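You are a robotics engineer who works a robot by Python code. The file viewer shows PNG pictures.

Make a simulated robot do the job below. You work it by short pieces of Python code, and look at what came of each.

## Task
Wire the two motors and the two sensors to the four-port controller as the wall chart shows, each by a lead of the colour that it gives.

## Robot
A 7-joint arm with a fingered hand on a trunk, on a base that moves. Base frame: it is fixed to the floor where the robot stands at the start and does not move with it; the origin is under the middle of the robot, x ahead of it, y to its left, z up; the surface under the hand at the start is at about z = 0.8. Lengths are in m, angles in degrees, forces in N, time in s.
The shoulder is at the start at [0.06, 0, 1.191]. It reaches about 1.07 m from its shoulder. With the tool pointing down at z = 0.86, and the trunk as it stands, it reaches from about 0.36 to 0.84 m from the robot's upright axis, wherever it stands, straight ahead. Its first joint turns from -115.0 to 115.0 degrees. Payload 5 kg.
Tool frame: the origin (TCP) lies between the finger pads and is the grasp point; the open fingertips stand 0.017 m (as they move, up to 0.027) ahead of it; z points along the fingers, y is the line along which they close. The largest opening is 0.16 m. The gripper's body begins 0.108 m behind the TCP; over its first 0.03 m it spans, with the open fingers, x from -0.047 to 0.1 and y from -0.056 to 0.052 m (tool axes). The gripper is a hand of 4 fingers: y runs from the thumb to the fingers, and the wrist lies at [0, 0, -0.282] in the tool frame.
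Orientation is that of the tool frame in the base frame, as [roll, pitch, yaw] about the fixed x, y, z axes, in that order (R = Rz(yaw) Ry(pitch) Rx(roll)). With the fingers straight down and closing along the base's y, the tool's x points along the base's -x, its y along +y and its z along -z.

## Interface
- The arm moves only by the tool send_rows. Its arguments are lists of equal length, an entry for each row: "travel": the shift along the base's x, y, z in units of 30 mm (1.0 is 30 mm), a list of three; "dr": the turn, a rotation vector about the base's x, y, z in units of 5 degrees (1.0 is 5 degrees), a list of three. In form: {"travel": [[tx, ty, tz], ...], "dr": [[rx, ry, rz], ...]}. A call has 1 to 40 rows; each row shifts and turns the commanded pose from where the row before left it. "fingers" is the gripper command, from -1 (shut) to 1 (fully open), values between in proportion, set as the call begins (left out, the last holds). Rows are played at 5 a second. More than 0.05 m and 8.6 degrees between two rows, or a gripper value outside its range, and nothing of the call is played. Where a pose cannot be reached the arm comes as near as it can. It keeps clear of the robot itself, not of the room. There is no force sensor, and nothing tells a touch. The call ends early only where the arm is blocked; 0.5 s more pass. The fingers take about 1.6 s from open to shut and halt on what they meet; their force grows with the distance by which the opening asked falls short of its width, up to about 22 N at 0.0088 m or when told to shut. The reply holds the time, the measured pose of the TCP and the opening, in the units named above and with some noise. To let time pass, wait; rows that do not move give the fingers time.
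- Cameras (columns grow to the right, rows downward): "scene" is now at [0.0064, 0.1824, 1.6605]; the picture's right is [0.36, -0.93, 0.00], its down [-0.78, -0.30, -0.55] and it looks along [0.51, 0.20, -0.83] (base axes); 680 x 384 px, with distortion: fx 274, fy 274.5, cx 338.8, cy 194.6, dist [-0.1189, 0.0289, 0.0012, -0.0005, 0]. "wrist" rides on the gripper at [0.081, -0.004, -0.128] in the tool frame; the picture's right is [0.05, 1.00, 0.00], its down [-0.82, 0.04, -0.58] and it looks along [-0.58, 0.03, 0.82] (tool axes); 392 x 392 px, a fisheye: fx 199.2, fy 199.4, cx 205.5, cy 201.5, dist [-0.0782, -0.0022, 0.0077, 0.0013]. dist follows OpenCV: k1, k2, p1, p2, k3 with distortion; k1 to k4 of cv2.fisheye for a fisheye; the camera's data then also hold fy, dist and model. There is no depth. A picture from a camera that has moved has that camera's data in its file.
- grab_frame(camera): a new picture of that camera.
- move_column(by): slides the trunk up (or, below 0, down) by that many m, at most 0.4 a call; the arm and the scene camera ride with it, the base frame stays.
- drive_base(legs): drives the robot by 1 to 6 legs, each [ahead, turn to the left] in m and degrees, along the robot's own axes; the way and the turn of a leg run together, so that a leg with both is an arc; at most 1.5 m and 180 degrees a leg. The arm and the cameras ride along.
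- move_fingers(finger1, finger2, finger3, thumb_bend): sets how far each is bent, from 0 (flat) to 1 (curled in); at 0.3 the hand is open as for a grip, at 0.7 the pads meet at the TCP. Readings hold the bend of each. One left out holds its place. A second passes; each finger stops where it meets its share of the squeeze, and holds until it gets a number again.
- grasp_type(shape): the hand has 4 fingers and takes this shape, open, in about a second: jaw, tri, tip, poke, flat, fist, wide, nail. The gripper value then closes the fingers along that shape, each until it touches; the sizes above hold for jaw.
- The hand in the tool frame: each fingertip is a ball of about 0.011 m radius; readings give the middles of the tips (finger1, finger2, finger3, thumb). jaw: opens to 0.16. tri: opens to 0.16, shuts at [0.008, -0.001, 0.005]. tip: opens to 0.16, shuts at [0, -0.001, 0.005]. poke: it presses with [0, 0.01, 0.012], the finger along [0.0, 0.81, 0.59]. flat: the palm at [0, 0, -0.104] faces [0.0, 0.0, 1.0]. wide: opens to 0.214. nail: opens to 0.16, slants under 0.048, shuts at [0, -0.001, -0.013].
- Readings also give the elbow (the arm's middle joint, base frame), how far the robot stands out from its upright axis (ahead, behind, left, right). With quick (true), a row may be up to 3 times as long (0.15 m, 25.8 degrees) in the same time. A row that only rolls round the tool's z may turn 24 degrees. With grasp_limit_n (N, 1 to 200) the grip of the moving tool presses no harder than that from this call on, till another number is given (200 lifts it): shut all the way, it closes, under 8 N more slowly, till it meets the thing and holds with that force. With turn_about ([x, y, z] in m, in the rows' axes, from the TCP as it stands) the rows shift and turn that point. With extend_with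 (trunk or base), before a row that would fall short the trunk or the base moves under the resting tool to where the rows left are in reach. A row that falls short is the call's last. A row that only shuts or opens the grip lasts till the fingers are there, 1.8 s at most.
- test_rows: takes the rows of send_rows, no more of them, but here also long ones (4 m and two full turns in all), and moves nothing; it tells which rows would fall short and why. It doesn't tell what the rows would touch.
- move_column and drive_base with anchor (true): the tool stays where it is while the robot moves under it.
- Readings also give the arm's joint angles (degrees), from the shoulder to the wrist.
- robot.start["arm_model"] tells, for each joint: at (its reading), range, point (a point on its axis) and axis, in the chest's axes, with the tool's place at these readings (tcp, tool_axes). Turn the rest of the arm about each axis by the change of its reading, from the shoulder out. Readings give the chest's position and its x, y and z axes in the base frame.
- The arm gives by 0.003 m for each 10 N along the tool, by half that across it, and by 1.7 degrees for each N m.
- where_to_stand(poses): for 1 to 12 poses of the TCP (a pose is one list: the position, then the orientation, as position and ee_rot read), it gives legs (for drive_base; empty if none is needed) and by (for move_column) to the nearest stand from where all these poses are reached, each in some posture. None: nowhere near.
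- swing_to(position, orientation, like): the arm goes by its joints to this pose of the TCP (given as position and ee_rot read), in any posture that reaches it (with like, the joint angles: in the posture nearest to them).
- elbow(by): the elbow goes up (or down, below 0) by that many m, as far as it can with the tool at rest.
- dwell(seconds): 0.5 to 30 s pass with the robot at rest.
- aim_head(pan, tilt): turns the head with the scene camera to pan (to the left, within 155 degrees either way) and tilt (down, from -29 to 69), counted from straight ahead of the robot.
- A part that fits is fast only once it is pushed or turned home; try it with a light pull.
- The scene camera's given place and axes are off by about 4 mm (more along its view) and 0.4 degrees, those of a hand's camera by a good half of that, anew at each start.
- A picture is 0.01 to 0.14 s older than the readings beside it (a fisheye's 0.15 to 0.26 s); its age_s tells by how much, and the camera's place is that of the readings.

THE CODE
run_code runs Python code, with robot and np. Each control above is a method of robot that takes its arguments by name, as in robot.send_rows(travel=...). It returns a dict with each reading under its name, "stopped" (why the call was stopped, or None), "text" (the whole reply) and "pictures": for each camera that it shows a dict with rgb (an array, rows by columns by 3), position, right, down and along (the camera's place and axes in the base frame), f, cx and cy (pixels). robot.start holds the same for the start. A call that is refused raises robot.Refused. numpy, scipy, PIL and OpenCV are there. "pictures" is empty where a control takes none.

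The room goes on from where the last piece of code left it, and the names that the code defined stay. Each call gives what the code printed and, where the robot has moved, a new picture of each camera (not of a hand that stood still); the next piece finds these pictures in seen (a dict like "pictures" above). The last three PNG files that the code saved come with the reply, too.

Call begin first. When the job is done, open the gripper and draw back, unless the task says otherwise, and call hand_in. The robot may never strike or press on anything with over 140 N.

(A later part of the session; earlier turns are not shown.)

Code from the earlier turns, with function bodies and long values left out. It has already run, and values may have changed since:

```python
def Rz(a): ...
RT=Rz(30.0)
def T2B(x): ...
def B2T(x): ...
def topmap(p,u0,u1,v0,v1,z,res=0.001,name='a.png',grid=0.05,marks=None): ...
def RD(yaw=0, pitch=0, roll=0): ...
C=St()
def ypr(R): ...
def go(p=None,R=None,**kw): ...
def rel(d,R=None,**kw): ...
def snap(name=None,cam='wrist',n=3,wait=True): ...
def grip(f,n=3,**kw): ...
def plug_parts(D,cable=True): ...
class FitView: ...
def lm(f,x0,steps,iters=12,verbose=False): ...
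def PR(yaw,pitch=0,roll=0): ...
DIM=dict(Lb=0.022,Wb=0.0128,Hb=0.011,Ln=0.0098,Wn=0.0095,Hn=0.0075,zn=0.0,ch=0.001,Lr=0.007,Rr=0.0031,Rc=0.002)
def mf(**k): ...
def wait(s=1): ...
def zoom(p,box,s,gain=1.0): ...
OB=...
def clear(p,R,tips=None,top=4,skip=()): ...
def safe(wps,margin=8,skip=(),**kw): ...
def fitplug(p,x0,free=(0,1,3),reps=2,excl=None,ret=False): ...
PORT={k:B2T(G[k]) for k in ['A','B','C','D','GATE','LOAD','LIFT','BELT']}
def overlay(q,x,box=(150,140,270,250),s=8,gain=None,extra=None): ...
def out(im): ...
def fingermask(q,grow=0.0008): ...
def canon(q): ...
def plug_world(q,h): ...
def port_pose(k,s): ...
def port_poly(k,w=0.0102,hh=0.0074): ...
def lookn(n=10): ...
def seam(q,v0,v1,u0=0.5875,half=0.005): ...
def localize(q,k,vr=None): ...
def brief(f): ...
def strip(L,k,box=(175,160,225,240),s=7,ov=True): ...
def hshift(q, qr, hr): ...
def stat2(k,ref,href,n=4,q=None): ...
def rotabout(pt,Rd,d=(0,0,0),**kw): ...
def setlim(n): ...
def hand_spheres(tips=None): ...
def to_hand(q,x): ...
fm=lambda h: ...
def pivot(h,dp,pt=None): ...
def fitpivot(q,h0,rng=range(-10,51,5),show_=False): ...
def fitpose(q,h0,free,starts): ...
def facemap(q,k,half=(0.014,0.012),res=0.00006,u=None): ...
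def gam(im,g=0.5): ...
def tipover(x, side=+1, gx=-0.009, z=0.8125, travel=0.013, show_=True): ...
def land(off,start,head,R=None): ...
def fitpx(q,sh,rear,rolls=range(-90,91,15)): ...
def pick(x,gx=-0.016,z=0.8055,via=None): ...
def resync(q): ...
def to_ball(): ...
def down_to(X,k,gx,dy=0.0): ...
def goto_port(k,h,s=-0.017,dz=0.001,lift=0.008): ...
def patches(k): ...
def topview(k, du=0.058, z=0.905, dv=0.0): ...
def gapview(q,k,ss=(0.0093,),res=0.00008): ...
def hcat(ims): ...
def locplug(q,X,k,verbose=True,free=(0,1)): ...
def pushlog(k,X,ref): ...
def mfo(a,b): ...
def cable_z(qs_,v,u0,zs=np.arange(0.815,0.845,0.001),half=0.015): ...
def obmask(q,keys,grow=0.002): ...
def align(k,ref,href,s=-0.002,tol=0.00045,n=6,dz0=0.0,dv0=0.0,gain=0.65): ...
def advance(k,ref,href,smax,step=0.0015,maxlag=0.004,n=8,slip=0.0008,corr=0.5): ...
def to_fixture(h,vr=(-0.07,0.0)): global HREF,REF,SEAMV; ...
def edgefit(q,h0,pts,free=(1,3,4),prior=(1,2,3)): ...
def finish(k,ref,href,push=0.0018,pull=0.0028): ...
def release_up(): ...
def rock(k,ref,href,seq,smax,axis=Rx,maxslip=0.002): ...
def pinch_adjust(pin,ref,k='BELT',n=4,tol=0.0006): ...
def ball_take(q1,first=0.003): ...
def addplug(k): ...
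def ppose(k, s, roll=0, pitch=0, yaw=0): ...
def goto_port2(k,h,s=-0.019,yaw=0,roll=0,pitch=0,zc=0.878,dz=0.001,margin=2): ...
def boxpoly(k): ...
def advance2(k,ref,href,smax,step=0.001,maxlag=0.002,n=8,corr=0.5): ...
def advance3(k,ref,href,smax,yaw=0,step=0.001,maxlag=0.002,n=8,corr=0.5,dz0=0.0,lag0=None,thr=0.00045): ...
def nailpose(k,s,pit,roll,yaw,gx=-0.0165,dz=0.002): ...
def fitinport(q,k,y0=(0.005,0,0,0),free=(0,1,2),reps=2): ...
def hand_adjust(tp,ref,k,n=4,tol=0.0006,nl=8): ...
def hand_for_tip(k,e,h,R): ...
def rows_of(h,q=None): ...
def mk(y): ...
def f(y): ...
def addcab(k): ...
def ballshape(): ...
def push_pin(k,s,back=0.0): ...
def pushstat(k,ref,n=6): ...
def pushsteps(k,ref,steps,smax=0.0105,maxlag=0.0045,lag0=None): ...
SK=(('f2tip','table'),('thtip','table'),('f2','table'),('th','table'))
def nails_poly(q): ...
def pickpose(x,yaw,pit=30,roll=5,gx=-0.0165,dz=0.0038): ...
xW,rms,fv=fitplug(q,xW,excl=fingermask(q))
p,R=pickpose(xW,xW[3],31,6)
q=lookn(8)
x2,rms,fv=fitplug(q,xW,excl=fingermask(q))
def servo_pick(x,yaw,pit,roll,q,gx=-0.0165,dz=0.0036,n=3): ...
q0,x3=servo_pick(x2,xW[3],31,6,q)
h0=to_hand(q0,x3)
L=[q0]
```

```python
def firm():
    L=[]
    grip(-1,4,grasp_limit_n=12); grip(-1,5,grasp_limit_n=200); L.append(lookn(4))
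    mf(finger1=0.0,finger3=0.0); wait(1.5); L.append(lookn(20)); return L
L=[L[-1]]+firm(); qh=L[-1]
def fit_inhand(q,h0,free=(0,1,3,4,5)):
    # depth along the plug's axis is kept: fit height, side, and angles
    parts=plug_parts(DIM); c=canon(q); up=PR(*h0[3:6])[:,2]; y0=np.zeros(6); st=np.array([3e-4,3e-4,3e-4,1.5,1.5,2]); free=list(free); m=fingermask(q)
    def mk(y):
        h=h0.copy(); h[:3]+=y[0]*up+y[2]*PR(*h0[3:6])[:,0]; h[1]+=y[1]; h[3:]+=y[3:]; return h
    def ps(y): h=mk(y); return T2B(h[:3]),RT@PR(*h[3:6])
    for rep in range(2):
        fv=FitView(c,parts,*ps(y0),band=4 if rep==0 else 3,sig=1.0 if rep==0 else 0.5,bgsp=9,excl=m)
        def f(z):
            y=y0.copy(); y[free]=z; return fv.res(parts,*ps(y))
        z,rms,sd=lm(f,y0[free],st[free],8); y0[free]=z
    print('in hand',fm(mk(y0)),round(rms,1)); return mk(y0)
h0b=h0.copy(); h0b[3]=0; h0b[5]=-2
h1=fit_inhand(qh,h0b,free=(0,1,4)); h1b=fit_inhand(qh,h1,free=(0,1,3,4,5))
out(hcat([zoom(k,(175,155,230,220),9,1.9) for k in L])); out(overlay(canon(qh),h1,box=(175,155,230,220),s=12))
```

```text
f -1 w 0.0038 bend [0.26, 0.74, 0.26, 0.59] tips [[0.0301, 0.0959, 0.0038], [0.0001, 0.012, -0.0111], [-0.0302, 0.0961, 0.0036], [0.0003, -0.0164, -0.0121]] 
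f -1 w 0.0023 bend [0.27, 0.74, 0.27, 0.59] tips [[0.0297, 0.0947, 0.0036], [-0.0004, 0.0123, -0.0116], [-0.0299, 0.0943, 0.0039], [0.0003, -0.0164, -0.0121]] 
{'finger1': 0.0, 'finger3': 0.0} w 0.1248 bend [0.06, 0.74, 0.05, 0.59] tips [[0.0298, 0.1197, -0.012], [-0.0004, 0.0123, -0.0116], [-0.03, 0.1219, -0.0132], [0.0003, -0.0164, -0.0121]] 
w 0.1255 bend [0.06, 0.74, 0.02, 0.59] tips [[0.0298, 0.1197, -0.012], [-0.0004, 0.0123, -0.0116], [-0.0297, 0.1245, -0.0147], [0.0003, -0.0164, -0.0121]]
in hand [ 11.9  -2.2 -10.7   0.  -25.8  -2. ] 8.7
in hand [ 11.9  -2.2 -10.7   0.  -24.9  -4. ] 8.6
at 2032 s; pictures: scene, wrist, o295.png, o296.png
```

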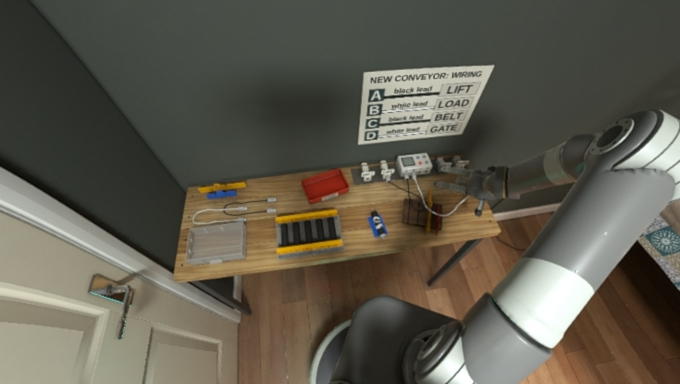

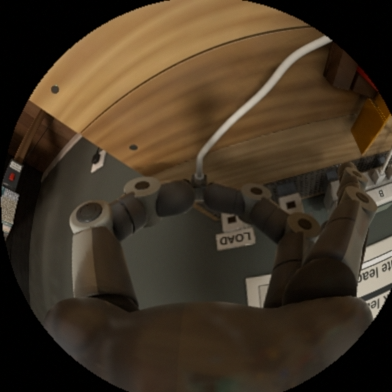

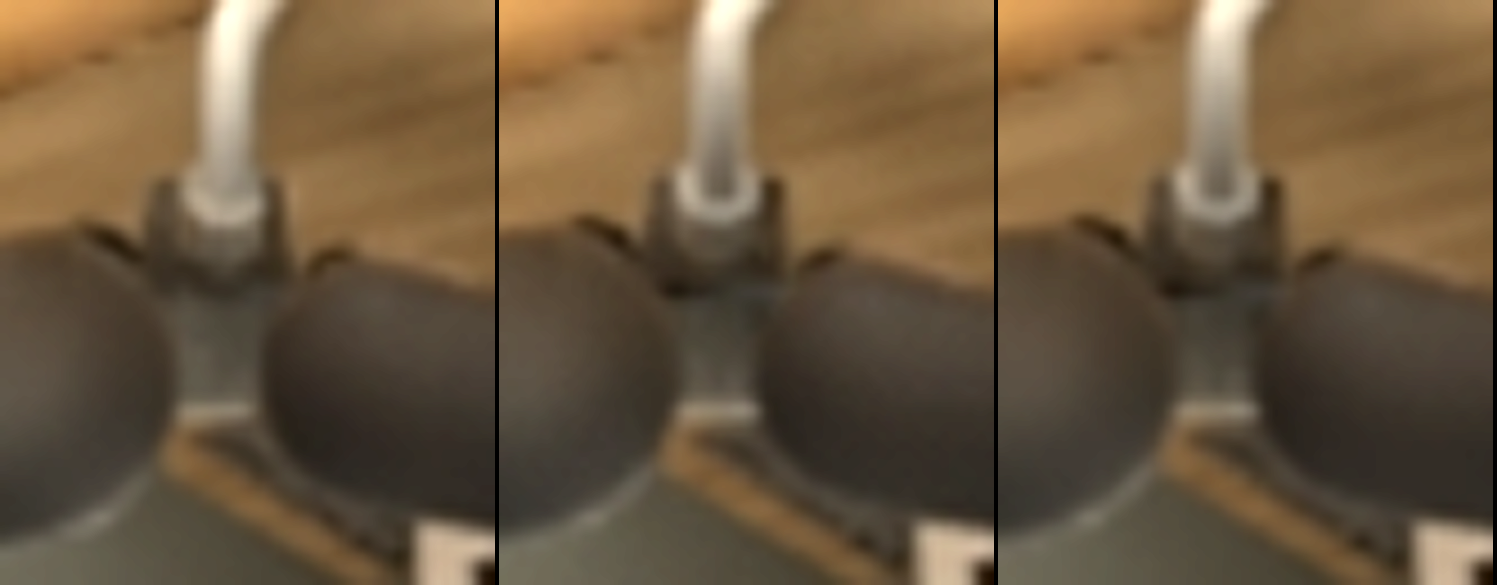

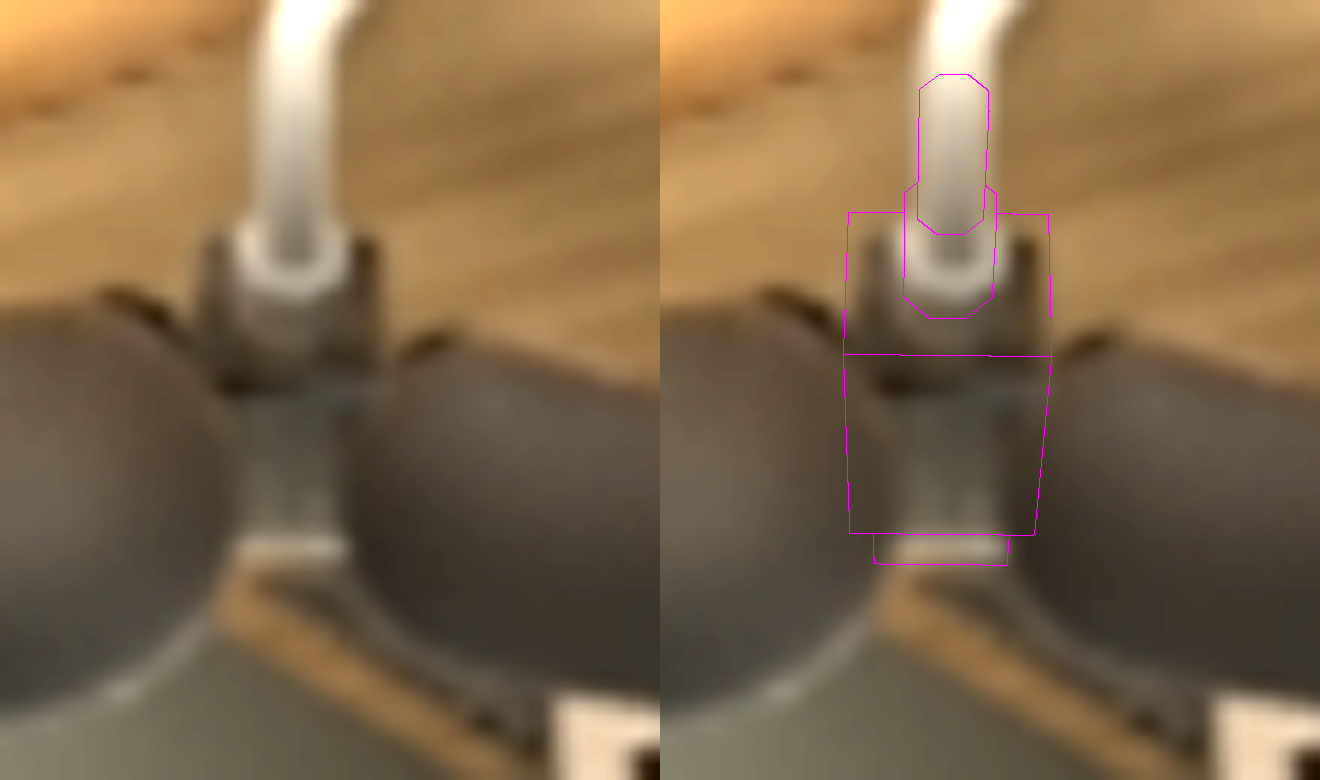

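```python
def fit_rows(q,h0,rows,xc):
    up=PR(*h0[3:6])[:,2]
    def mk(y):
        h=h0.copy(); h[:3]+=y[0]*up; h[1]=y[2]; h[4]=y[1]; return h
    def f(y):
        r=rows_of(mk(y),q); return np.r_[r[:4,1]-rows,r[4,0]-xc]
    y,rms,sd=lm(f,np.array([0,h0[4],h0[1]]),[2e-4,1,2e-4],10); print(fm(mk(y)),f(y).round(2)); return mk(y)
h1=fit_rows(qh,h0b,[201.2,199.1,187.2,174.3],198.8)
RL=RD(3,31,3); resync(qh)
tp=hand_for_tip('LOAD',[-0.016,0,0.001],h1,RL); print(tp)
for s in (0.0045,0.0093): print(clear(hand_for_tip('LOAD',[s,0,0],h1,RL),RL,top=2))
safe([([0.59,-0.42,0.848],RD(-10,31,5),0.005),(tp+[-0.008,0,0.003],RL,0.005),(tp,RL,0.004)],margin=4,dstep=3)
q=lookn(14); h2,rms=hshift(q,qh,h1); print(fm(h2),rms); print(seam(q,-0.47,-0.44))
out(overlay(q,plug_world(q,h1),box=(165,150,245,230),s=10,extra=[port_poly('LOAD')])); out(zoom(q,(0,0,392,392),3,1.3))
```

```text
[ 12.   -1.8 -10.5   0.  -31.3  -2. ] [-0.23  0.3  -0.11  0.04  0.  ]
[ 0.6361 -0.4267  0.8401]
[(2.7, 'f3', 'ctrl'), (12.7, 'f3', 'GATElab')]
[(-0.6, 'f3', 'ctrl'), (9.3, 'thtip', 'LOAD')]
clear [(21.6, 'f3', 'ctrl'), (23.1, 'f1', 'yellow')]
t 2035.8 uvz [ 0.6352 -0.426   0.8399] ypr [ 2.9 31.   3. ] cmd [ 0.6361 -0.4267  0.8401] w 0.1255 J [45.9, 69.3, 48.8, 88.1, -51.5, 26.9, -118.4] stop None
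[ 12.5  -1.3 -10.5   0.  -31.3  -2. ] 12.21690057023708
(0.5896745920150367, 4.4507462281172685e-05)
at 2036 s; pictures: scene, wrist, o297.png, o298.png
```

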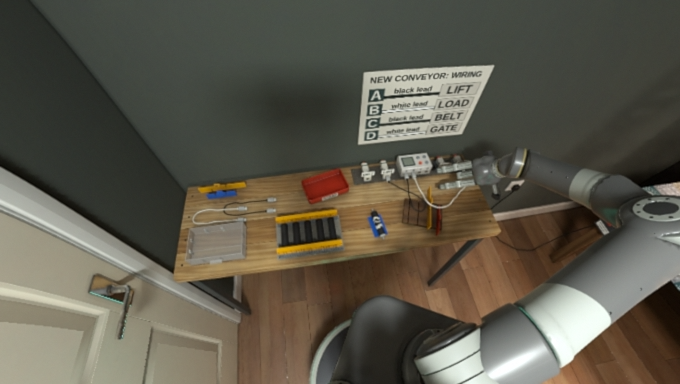

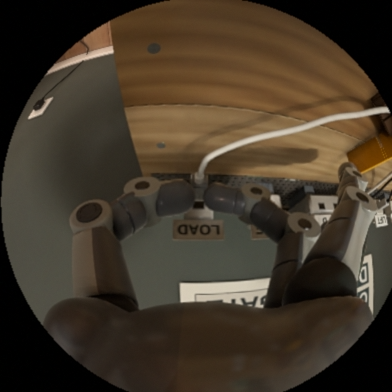

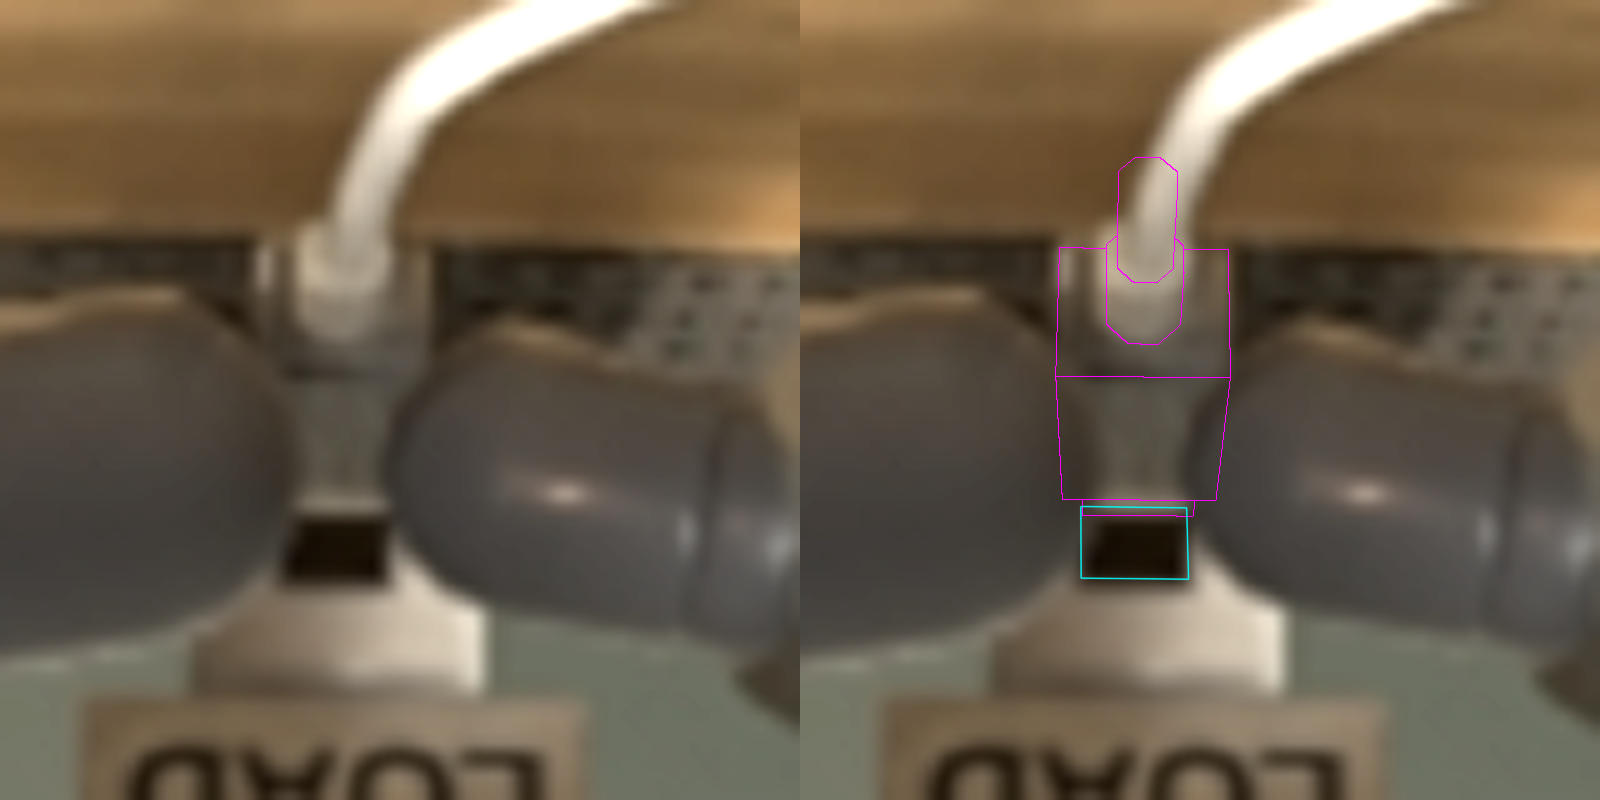

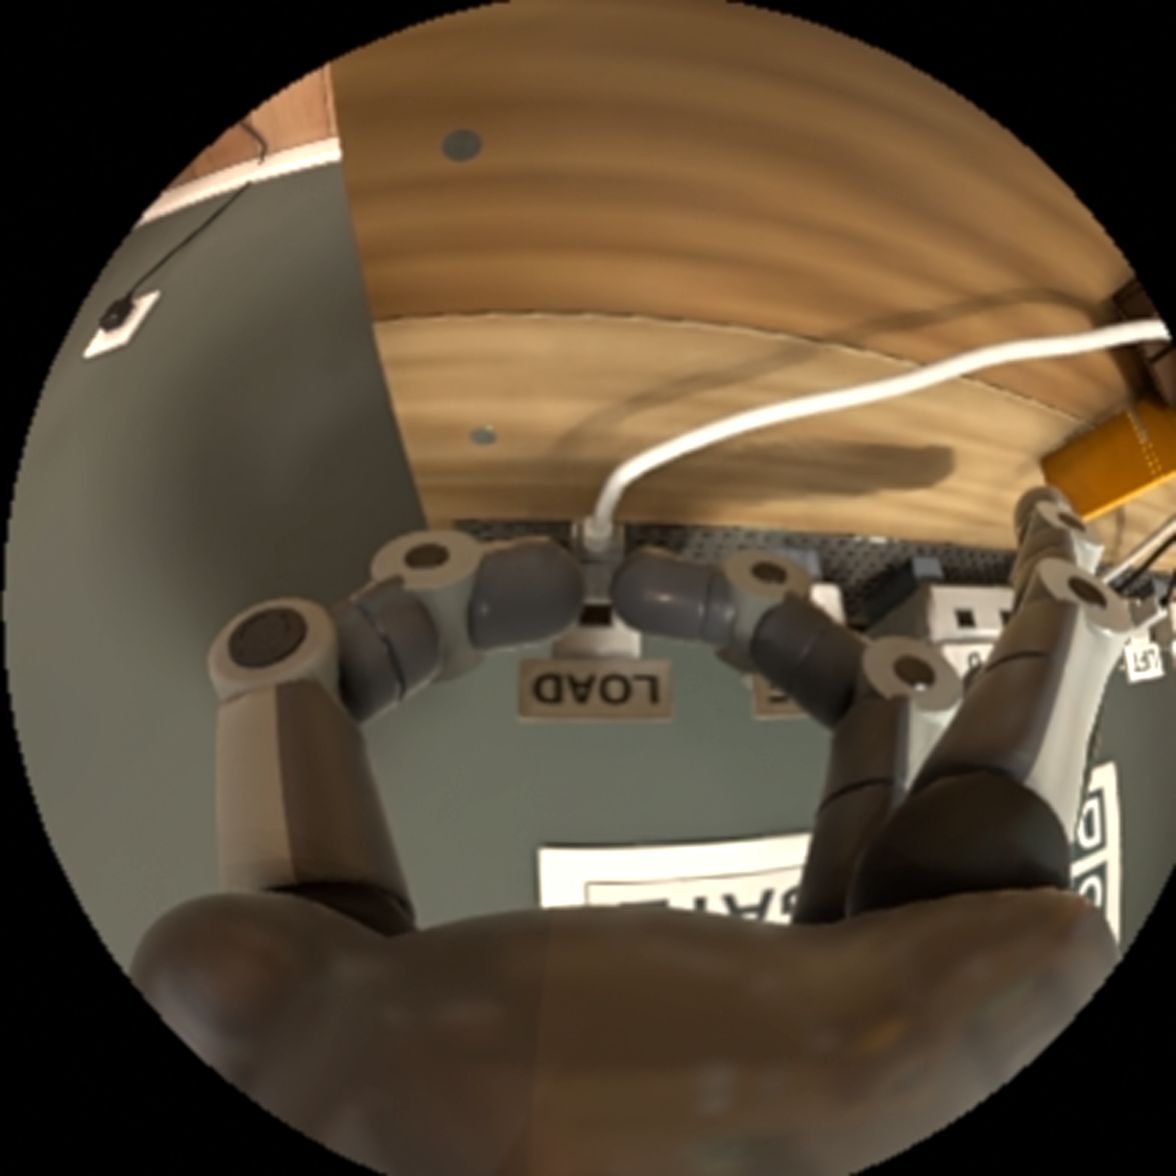

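```python
REF=localize(q,'LOAD',vr=(-0.47,-0.44)); HREF=(q,h1)
RL=RD(2.5,31.3,3); off=REF['hand'][0]-B2T(C.p)
go(hand_for_tip('LOAD',[-0.006,0,0.0],h1,RL)-off,RL,step=0.003,dstep=2,verbose=False)
La=align('LOAD',REF,HREF,s=-0.0025,dz0=0.0,dv0=0.0002)
L=advance3('LOAD',REF,HREF,0.003,yaw=2,step=0.001,maxlag=0.002,n=7,dz0=0.0,thr=0.0006)
out(strip(La+L,'LOAD',box=(183,165,218,220),s=7)); print(C.last['fingertips'],C.last['bend'])
out(overlay(q,None,box=(290,110,392,230),s=6,extra=boxpoly('yellow')))
```

```text
localize d [-1.17 -0.11 -0.47] seam sd 0.04
s -5.5 dv 0.9 dz -0.4 | h [12.2 -1.7] 6.8 | lag [-0.8 -0.2 -0.6] | trk [-0.2 -0.4 -0.1] 2.8 w 0.1255
s -4.1 dv 0.3 dz -0.3 | h [12.1 -1.7] 7.0 | lag [-2.3 -0.3 -0.8] | trk [-0.7 -0.1  0. ] 2.8 w 0.1255
s -2.2 dv 0.0 dz 0.5 | h [12.4 -1.8] 7.7 | lag [-2.2 -0.5 -0.3] | trk [-1.2  0.4 -0.9] 2.9 w 0.1255
s -2.1 dv 1.0 dz 0.4 | h [12.5 -1.7] 7.6 | lag [-2.3  0.4 -0.1] | trk [-0.5  0.3 -0.5] 2.9 w 0.1255
s -2.4 dv -0.0 dz 0.0 | h [12.3 -1.7] 7.3 | lag [-2.4 -0.1 -0.1] | trk [-0.8  0.1  0.4] 2.9 w 0.1255
s -2.4 dv -0.1 dz 0.0 | h [12.3 -1.8] 7.4 | lag [-2.4 -0.1 -0.1] | trk [-0.8  0.1  0.5] 2.9 w 0.1255
s -0.9 dv 0.1 dz 0.1 | h [12.3 -1.8] 8.2 | lag [-1.8  0.1 -0.1] | trk [-0.8 -0.3  0.1] 3.1 w 0.1255
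s 0.2 dv -0.4 dz 0.0 | h [12.2 -1.8] 9.4 | lag [-1.7 -0.5 -0. ] | trk [-0.2  0.5 -0. ] 3.2 w 0.1252
s 1.2 dv -0.5 dz 0.1 | h [12.3 -1.8] 9.5 | lag [-1.8 -0.6 -0.1] | trk [-0.3  0.2  0. ] 3.3 w 0.1252
s 1.1 dv -0.6 dz 1.0 | h [12.6 -1.8] 10.2 | lag [-3.1 -0.8  0.8] | trk [-1.   0.5  0.3] 3.2 w 0.1252
s 1.6 dv -0.4 dz 0.5 | h [12.5 -1.7] 9.2 | lag [-3.6 -0.9  0.7] | trk [-0.6  0.6  0.2] 3.3 w 0.1251
s 2.1 dv -0.1 dz 0.0 | h [12.3 -1.6] 9.3 | lag [-3.9 -0.8  0.4] | trk [ 0.7 -0.1  0.2] 3.2 w 0.1251
s 2.0 dv -0.1 dz -0.0 | h [12.4 -1.6] 9.4 | lag [-5.1 -0.8  0.4] | trk [ 0.4 -0.1  0.2] 3.3 w 0.1251
lag
[[0.0298, 0.1197, -0.012], [-0.0004, 0.0123, -0.0116], [-0.0297, 0.1245, -0.0147], [0.0006, -0.0158, -0.0129]] [0.06, 0.74, 0.02, 0.59]
at 2049 s; pictures: scene, wrist, o299.png, o300.png
```

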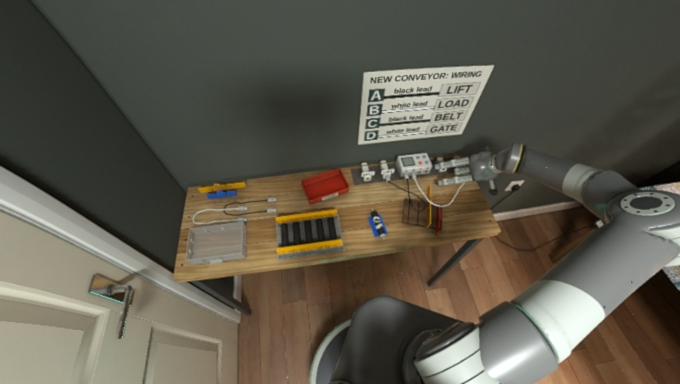

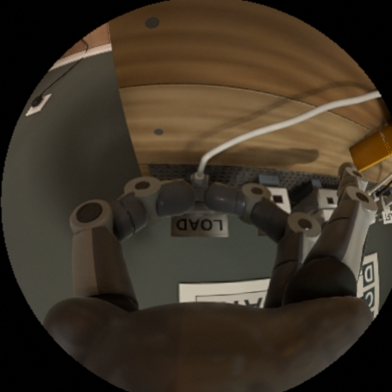

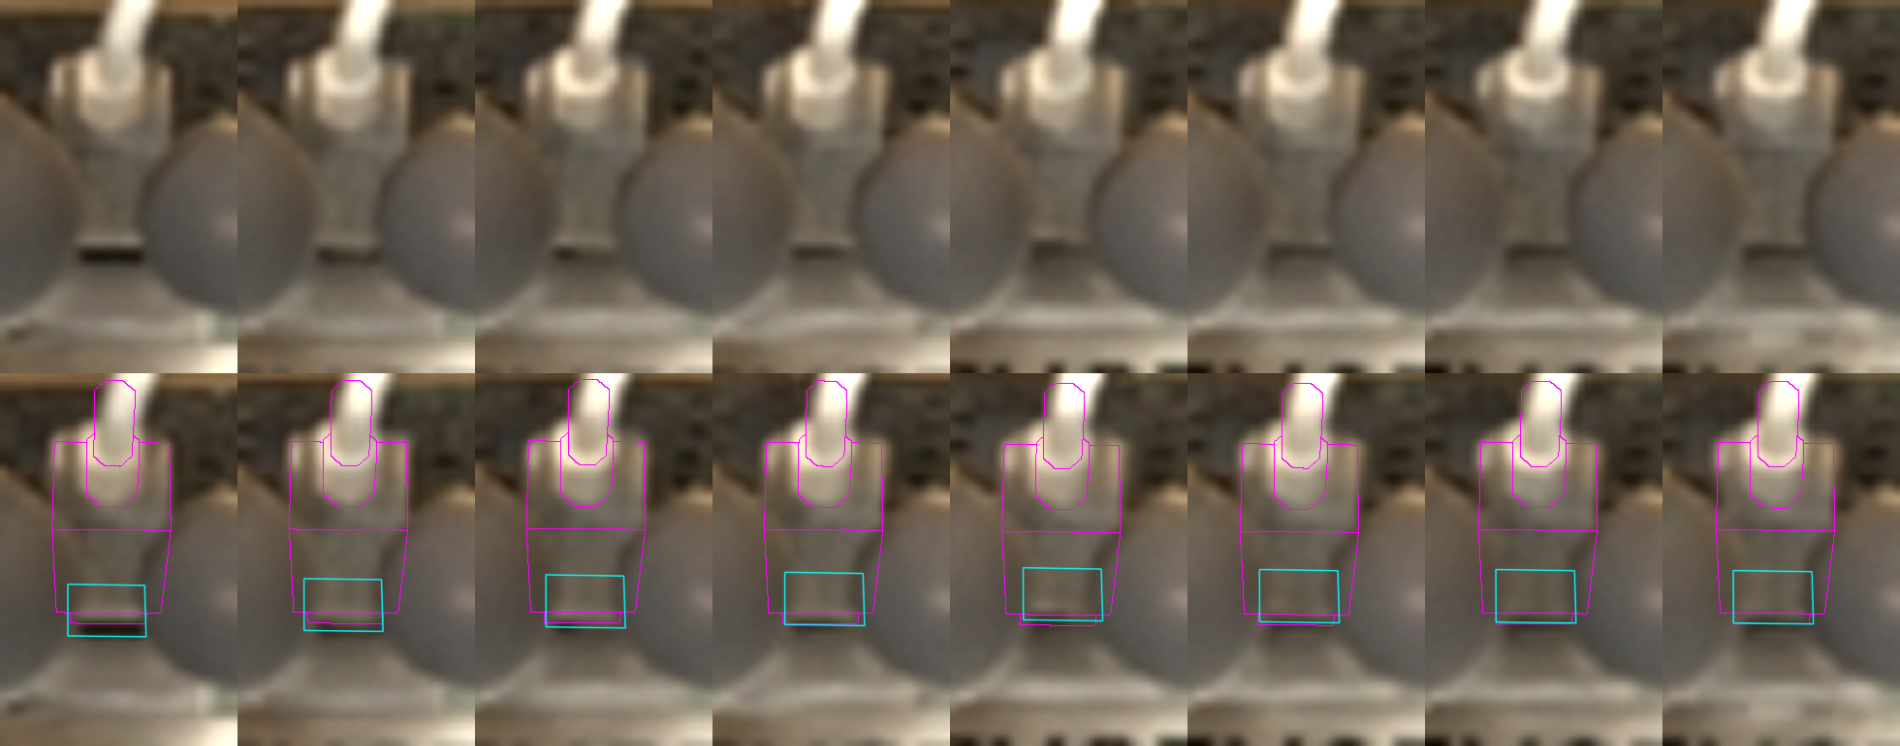

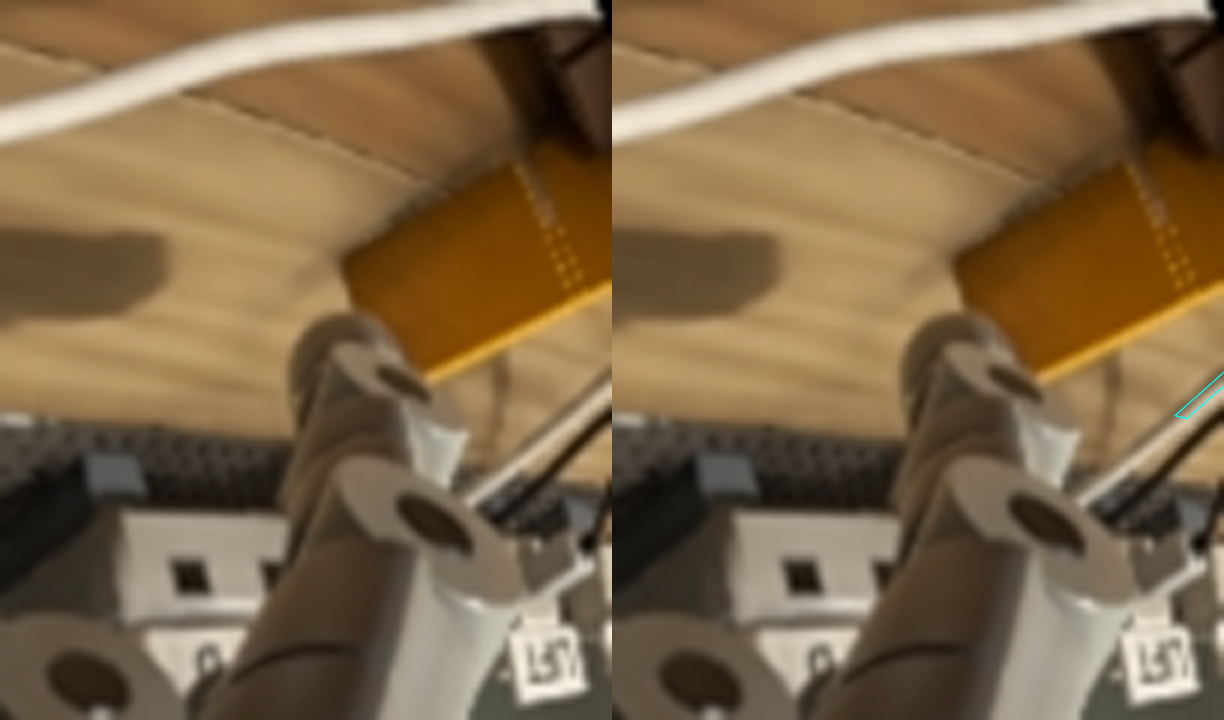

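```python
p=snap(cam='scene',n=8,wait=False); p0=robot.start['pictures']['scene']
ims=[topmap(k,0.40,0.70,-0.48,-0.08,0.825,0.0005,None) for k in (p0,p)]
out(np.clip(hcat(ims)*1.3,0,255).astype(np.uint8)); out(zoom(p,(380,150,500,250),10,1.4))
```

```text
at 2049 s; pictures: o301.png, o302.png
```

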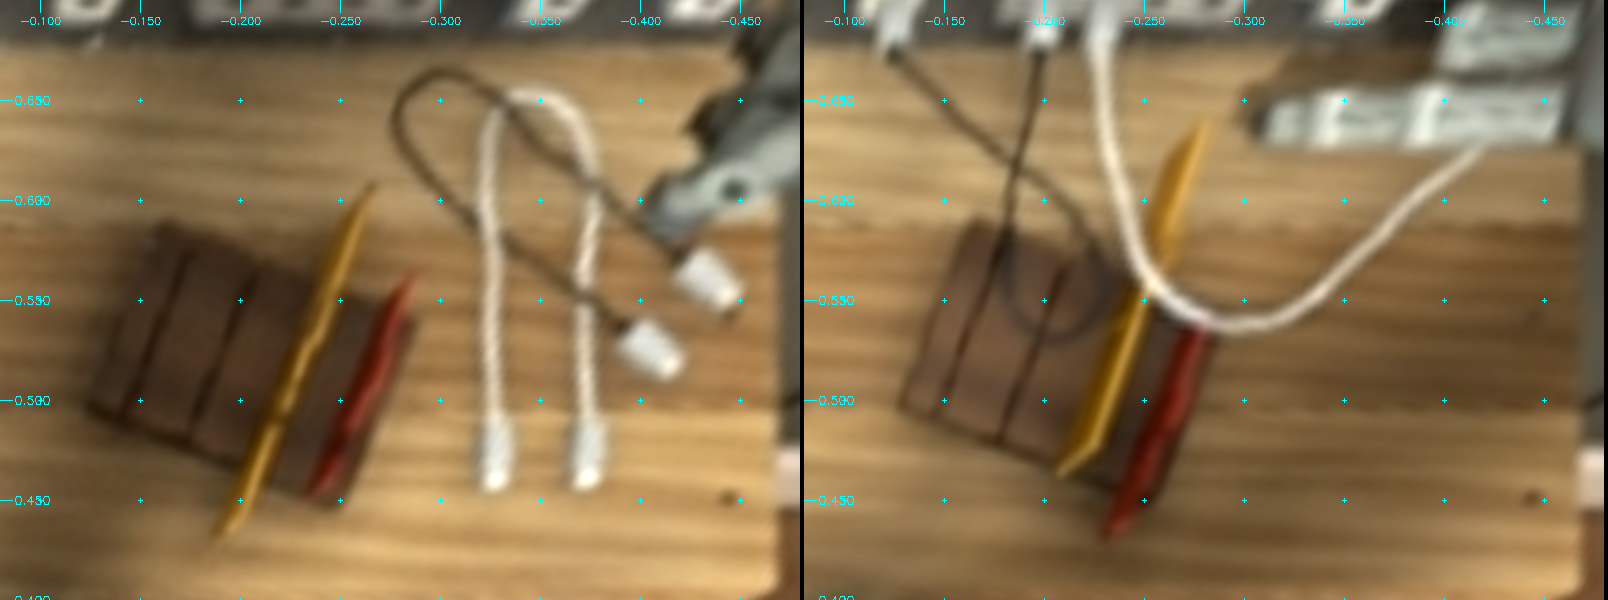

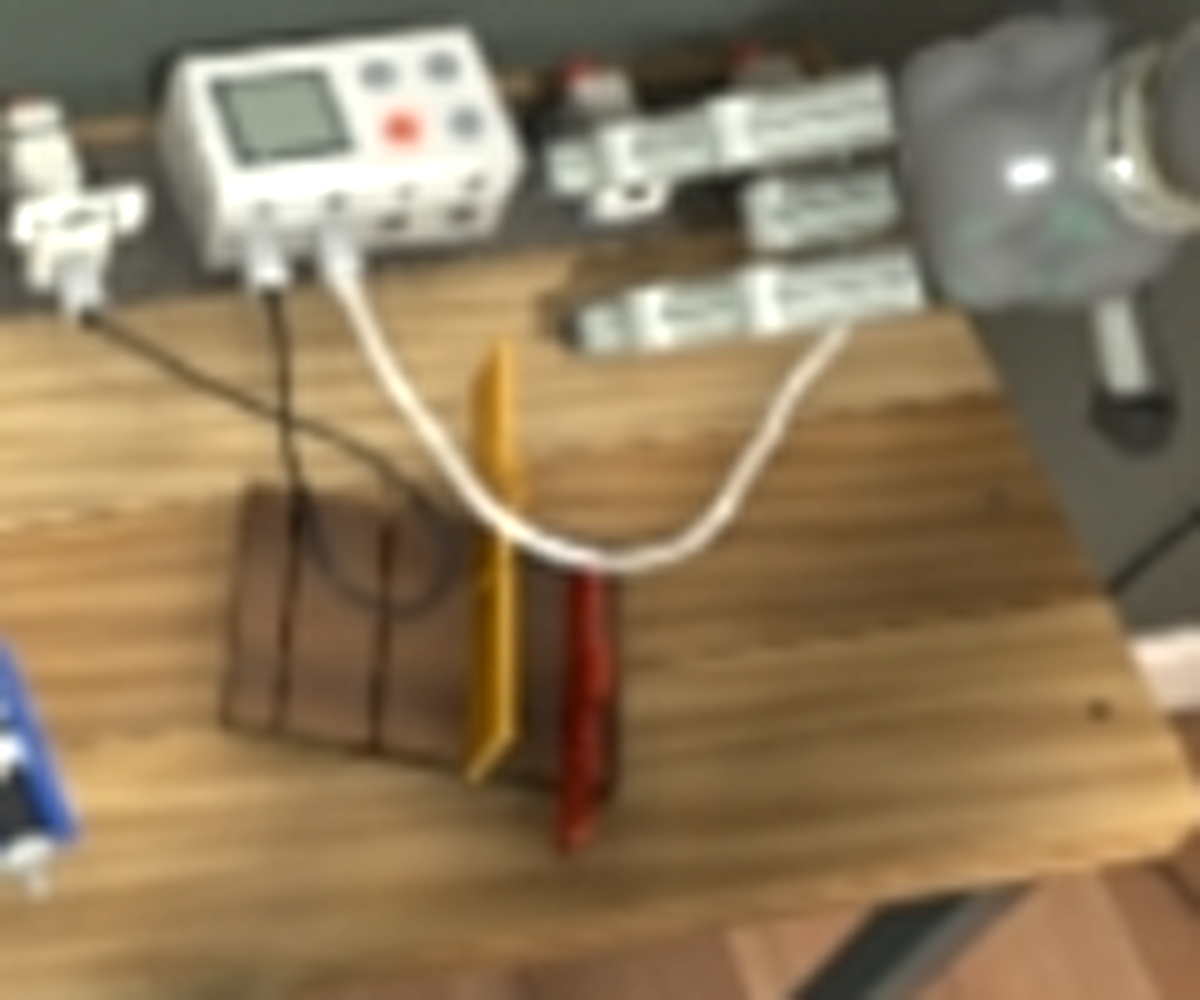

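```python
OB0=dict(OB); ay=np.array([0.926,-0.377,0])
for k,dd in (('yellow',0.038),('ytab',0.038),('red',-0.022),('rtab',-0.022)):
    c,h,y=OB0[k]; OB[k]=(c+ay*dd,h,y)
rel([-0.0005,-0.0005,0.0002],step=0.002,verbose=False)
L=rock('LOAD',REF,HREF,[(-2,0),(2,0),(2.5,0),(-3,0.0005),(3,0.0005)],0.0055)
for q,h2,e in L: print(np.round(ypr(q['hand'][1]),2),clear(*q['hand'],top=2))
out(hcat([zoom(k[0],(185,165,214,215),10,1.8) for k in L])); print(C.last['fingertips'],C.last['bend'])
```

```text
s 2.0 dv -0.1 dz -0.0 | h [12.3 -1.6] 9.3 | lag [-4.5 -0.3  0.1] | trk [ 0.4 -0.1  0.2] 3.3 w 0.1251
s 5.2 dv -0.3 dz 0.1 | h [11.9 -1.7] 11.1 | lag [-1.  -0.4  0.3] | trk [-0.3 -0.1  0.3] 3.2 w 0.1244
s 4.6 dv -0.1 dz 0.5 | h [11.8 -1.5] 11.4 | lag [-1.5 -0.3  0.8] | trk [-1.9  0.5  0.1] 3.6 w 0.1243
s 4.0 dv 0.5 dz 0.8 | h [11.7 -1.3] 11.9 | lag [-2.   0.1  1. ] | trk [-1.2  0.1  0.4] 3.7 w 0.1239
s 4.6 dv 0.4 dz 0.7 | h [12.  -1.2] 11.2 | lag [-2.1 -0.1  0.7] | trk [-2.1  0.8 -0.1] 3.5 w 0.1239
s 4.3 dv 0.8 dz 0.1 | h [11.9 -1.1] 10.5 | lag [-2.8  0.2  0.2] | trk [-1.6  0.4 -0.2] 3.7 w 0.1238
s 5.0 dv 0.7 dz 0.0 | h [11.9 -1.2] 11.3 | lag [-2.2  0.1  0.3] | trk [-1.3  0.2  0.1] 3.6 w 0.1238
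[ 3.02 31.15  1.37] [(1.4, 'f3', 'ctrl'), (12.0, 'f3', 'GATElab')]
[ 2.66 31.35  2.93] [(2.4, 'f3', 'ctrl'), (12.1, 'f3', 'GATElab')]
[ 2.85 31.57  5.64] [(6.7, 'f3', 'ctrl'), (13.9, 'f3', 'GATElab')]
[ 2.92 31.58  2.99] [(3.0, 'f3', 'ctrl'), (12.8, 'f3', 'GATElab')]
[ 2.79 31.67  5.44] [(5.7, 'f3', 'ctrl'), (13.3, 'f3', 'GATElab')]
[ 2.95 31.18  3.03] [(2.2, 'f3', 'ctrl'), (12.4, 'f3', 'GATElab')]
[[0.0298, 0.1197, -0.012], [-0.0004, 0.0125, -0.0103], [-0.0297, 0.1245, -0.0147], [0.0004, -0.0158, -0.0136]] [0.06, 0.74, 0.02, 0.86]
at 2057 s; pictures: scene, wrist, o303.png
```

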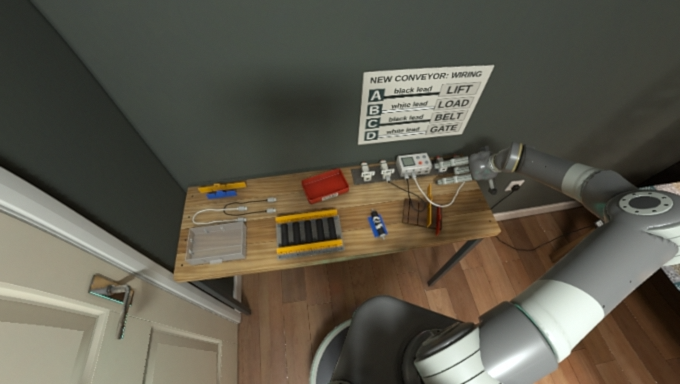

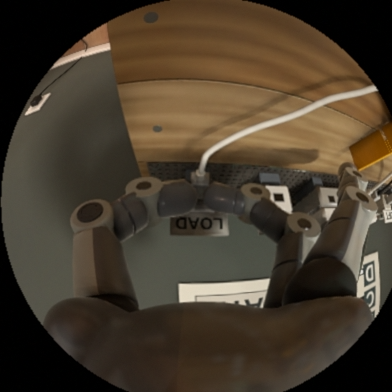

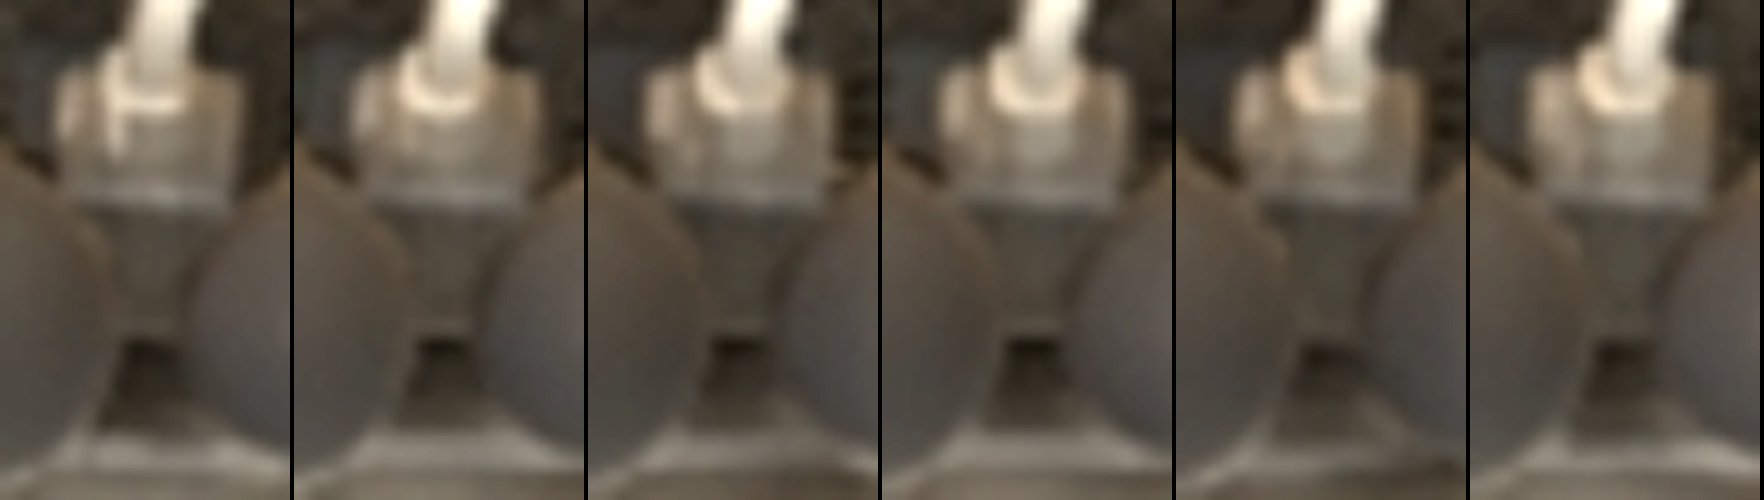

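```python
pt=B2T(C.p); rotabout(pt,Rz(2.5),dstep=1.5,step=0.002)
L=advance3('LOAD',REF,HREF,0.0105,yaw=0,step=0.001,maxlag=0.0045,n=9,corr=0.0,lag0=-0.0018)
for q,h2,e in L[-2:]: print(np.round(ypr(q['hand'][1]),2),clear(*q['hand'],top=2))
out(hcat([zoom(k[0],(185,165,214,215),7,1.8) for k in L])); print(C.last['fingertips'],C.last['bend'])
```

```text
s 5.2 dv 0.7 dz 0.0 | h [12.  -1.4] 11.1 | lag [-1.9 -0.7  0.3] | trk [-0.4 -0.4 -0.4] 3.5 w 0.1238
s 5.1 dv 0.7 dz 0.1 | h [12.  -1.4] 10.8 | lag [-3.1 -0.8  0.3] | trk [-0.5 -0.3 -0.4] 3.5 w 0.1238
s 4.9 dv 0.7 dz 0.1 | h [11.9 -1.3] 11.1 | lag [-4.1 -0.8  0.4] | trk [-0.7 -0.4 -0.4] 3.5 w 0.1238
s 5.4 dv 0.9 dz 0.2 | h [11.9 -1.2] 10.9 | lag [-4.7 -0.7  0.6] | trk [-1.1  0.2  0.3] 3.6 w 0.1238
s 6.2 dv 0.9 dz -0.1 | h [12.1 -1.3] 10.5 | lag [-5.1 -0.6  0.1] | trk [-0.7  0.3  0.1] 3.4 w 0.1238
s 6.7 dv 1.0 dz 0.3 | h [12.  -1.2] 9.7 | lag [-5.5 -0.6  0.6] | trk [-0.9  0.  -0. ] 3.9 w 0.1238
s 8.6 dv 1.2 dz 0.5 | h [12.  -1.2] 10.0 | lag [-4.6 -0.4  0.8] | trk [-0.3  0.1  0.1] 4.3 w 0.1238
s 8.9 dv 1.0 dz 0.7 | h [11.9 -1.2] 10.3 | lag [-5.1 -0.7  1.1] | trk [-1.4  0.1  1.3] 4.5 w 0.1239
s 10.0 dv 0.9 dz 0.7 | h [12.1 -1.2] 10.0 | lag [-5.2 -0.7  1. ] | trk [-1.1  0.   1.3] 4.6 w 0.1238
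s 11.0 dv 1.0 dz 1.2 | h [11.9 -1.1] 10.6 | lag [-5.1 -0.7  1.5] | trk [-1.3 -0.9  0.6] 5.2 w 0.1238
reached
[ 5.25 30.96  3.28] [(2.9, 'f3', 'ctrl'), (8.9, 'thtip', 'LOAD')]
[ 5.13 30.99  3.23] [(2.1, 'f3', 'ctrl'), (7.9, 'thtip', 'LOAD')]
[[0.0298, 0.1197, -0.012], [-0.0004, 0.0125, -0.0103], [-0.0297, 0.1245, -0.0147], [0.0004, -0.0158, -0.0136]] [0.06, 0.74, 0.02, 0.86]
at 2067 s; pictures: scene, wrist, o304.png
```

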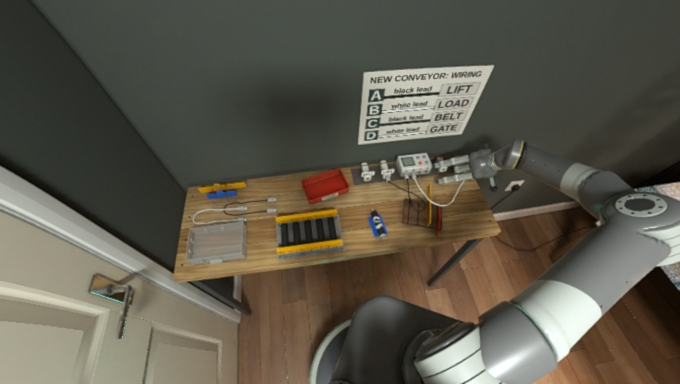

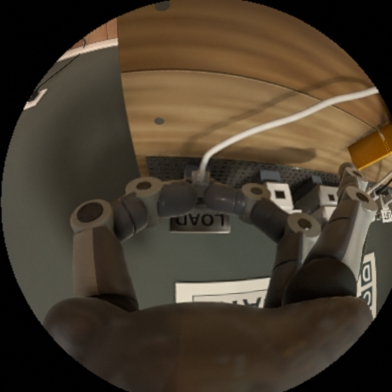

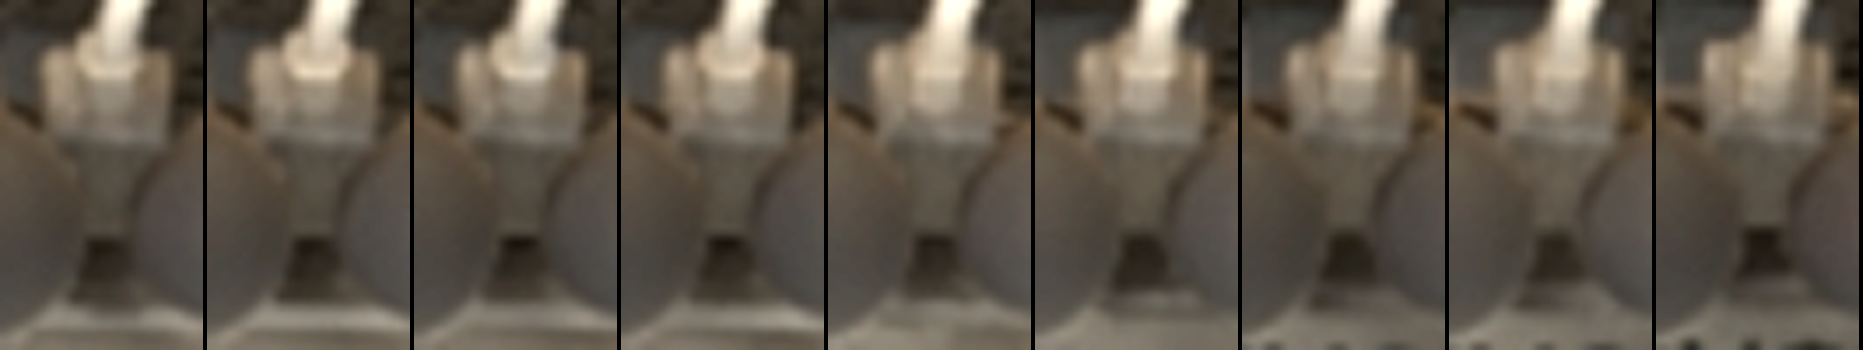

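```python
rel([0.001,0,-0.0006],step=0.002,verbose=False); a=stat2('LOAD',REF,HREF,n=6)
lag=(a[0]['hand'][0]-B2T(C.p))[0]
rel([lag+0.0015,0,0],step=0.002,verbose=False); b=stat2('LOAD',REF,HREF,n=6)
rel([-0.003,0,0],step=0.002,verbose=False); c=stat2('LOAD',REF,HREF,n=6)
rel([0.002,0,0],step=0.002,verbose=False)
grip(-0.84,5); d=lookn(6)
out(hcat([zoom(k,(180,160,220,220),9,1.8) for k in (a[0],b[0],c[0],d)]))
rel([-0.005,0,0.009],step=0.003,verbose=False); rel([-0.02,0,0.04],step=0.006,verbose=False)
safe([([0.62,-0.42,0.925],RD(0,10,0),0.008)],margin=3,dstep=4); grip(-0.3,4)
def topcheck(ks,v,vr,z=0.915,u=0.6965):
    R=RD(0,0,0); safe([([u,v,z+0.01],R,0.01),([u,v,z],R,0.01)],margin=3); qt=lookn(14)
    for k in ks:
        x,rms,fv=fitplug(qt,port_pose(k,0.0093),free=(0,1,3),excl=fingermask(qt)); print(k,round((x[0]-PORT[k][0]+0.0093)*1e3,1),x,rms)
    print(seam(qt,*vr)); out(hcat([gapview(qt,k) for k in ks])); out(zoom(qt,(0,0,392,392),3,1.2)); return qt
qt=topcheck(['LOAD'],-0.42,(-0.47,-0.44))
```

```text
s 10.8 dv 1.1 dz 0.9 | h [12. -1.] 10.0 | lag [-6.3 -0.6  1.8] | trk [-1.6 -0.9  0.6] 4.9 w 0.1238
s 10.9 dv 1.1 dz 0.9 | h [11.9 -1.2] 10.0 | lag [-1.4 -0.5  1.8] | trk [-1.2 -0.   0.5] 5.0 w 0.1239
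s 10.2 dv 1.4 dz 0.4 | h [12.1 -1.2] 10.6 | lag [ 0.7 -0.1  1. ] | trk [-1.1 -0.   0.5] 4.7 w 0.1238
f -0.84 w 0.0133 bend [0.01, 0.72, 0.02, 0.57] tips [[0.03, 0.1244, -0.0148], [-0.0002, 0.0164, -0.0121], [-0.0297, 0.1245, -0.0147], [-0.0001, -0.0191, -0.0148]] 
clear [(47.7, 'thtip', 'LOADlab'), (48.6, 'f2tip', 'LOADlab')]
t 2077.2 uvz [ 0.6211 -0.4193  0.9251] ypr [-0.  10.   0.4] cmd [ 0.62  -0.42   0.925] w 0.0136 J [33.4, 57.8, 43.9, 79.2, -55.2, 59.0, -119.3] stop None
f -0.3 w 0.0545 bend [0.01, 0.58, 0.02, 0.42] tips [[0.03, 0.1244, -0.0148], [-0.0002, 0.038, -0.0059], [-0.0297, 0.1245, -0.0147], [0.0005, -0.0397, -0.0077]] 
clear [(20.5, 'wrist', 'wall'), (25.5, 'body', 'wall')]
t 2081.0 uvz [ 0.6978 -0.4194  0.9149] ypr [0.1 0.1 0.2] cmd [ 0.6965 -0.42    0.915 ] w 0.0555 J [13.5, 71.7, 35.3, 42.9, -60.1, 86.4, -134.5] stop None
LOAD 9.7 [ 0.6776 -0.4267  0.8361 -0.2031  0.      0.    ] 10.044183717846686
(0.5887582631315612, 0.00018154164633437829)
at 2082 s; pictures: scene, wrist, o305.png, o306.png, o307.png
```

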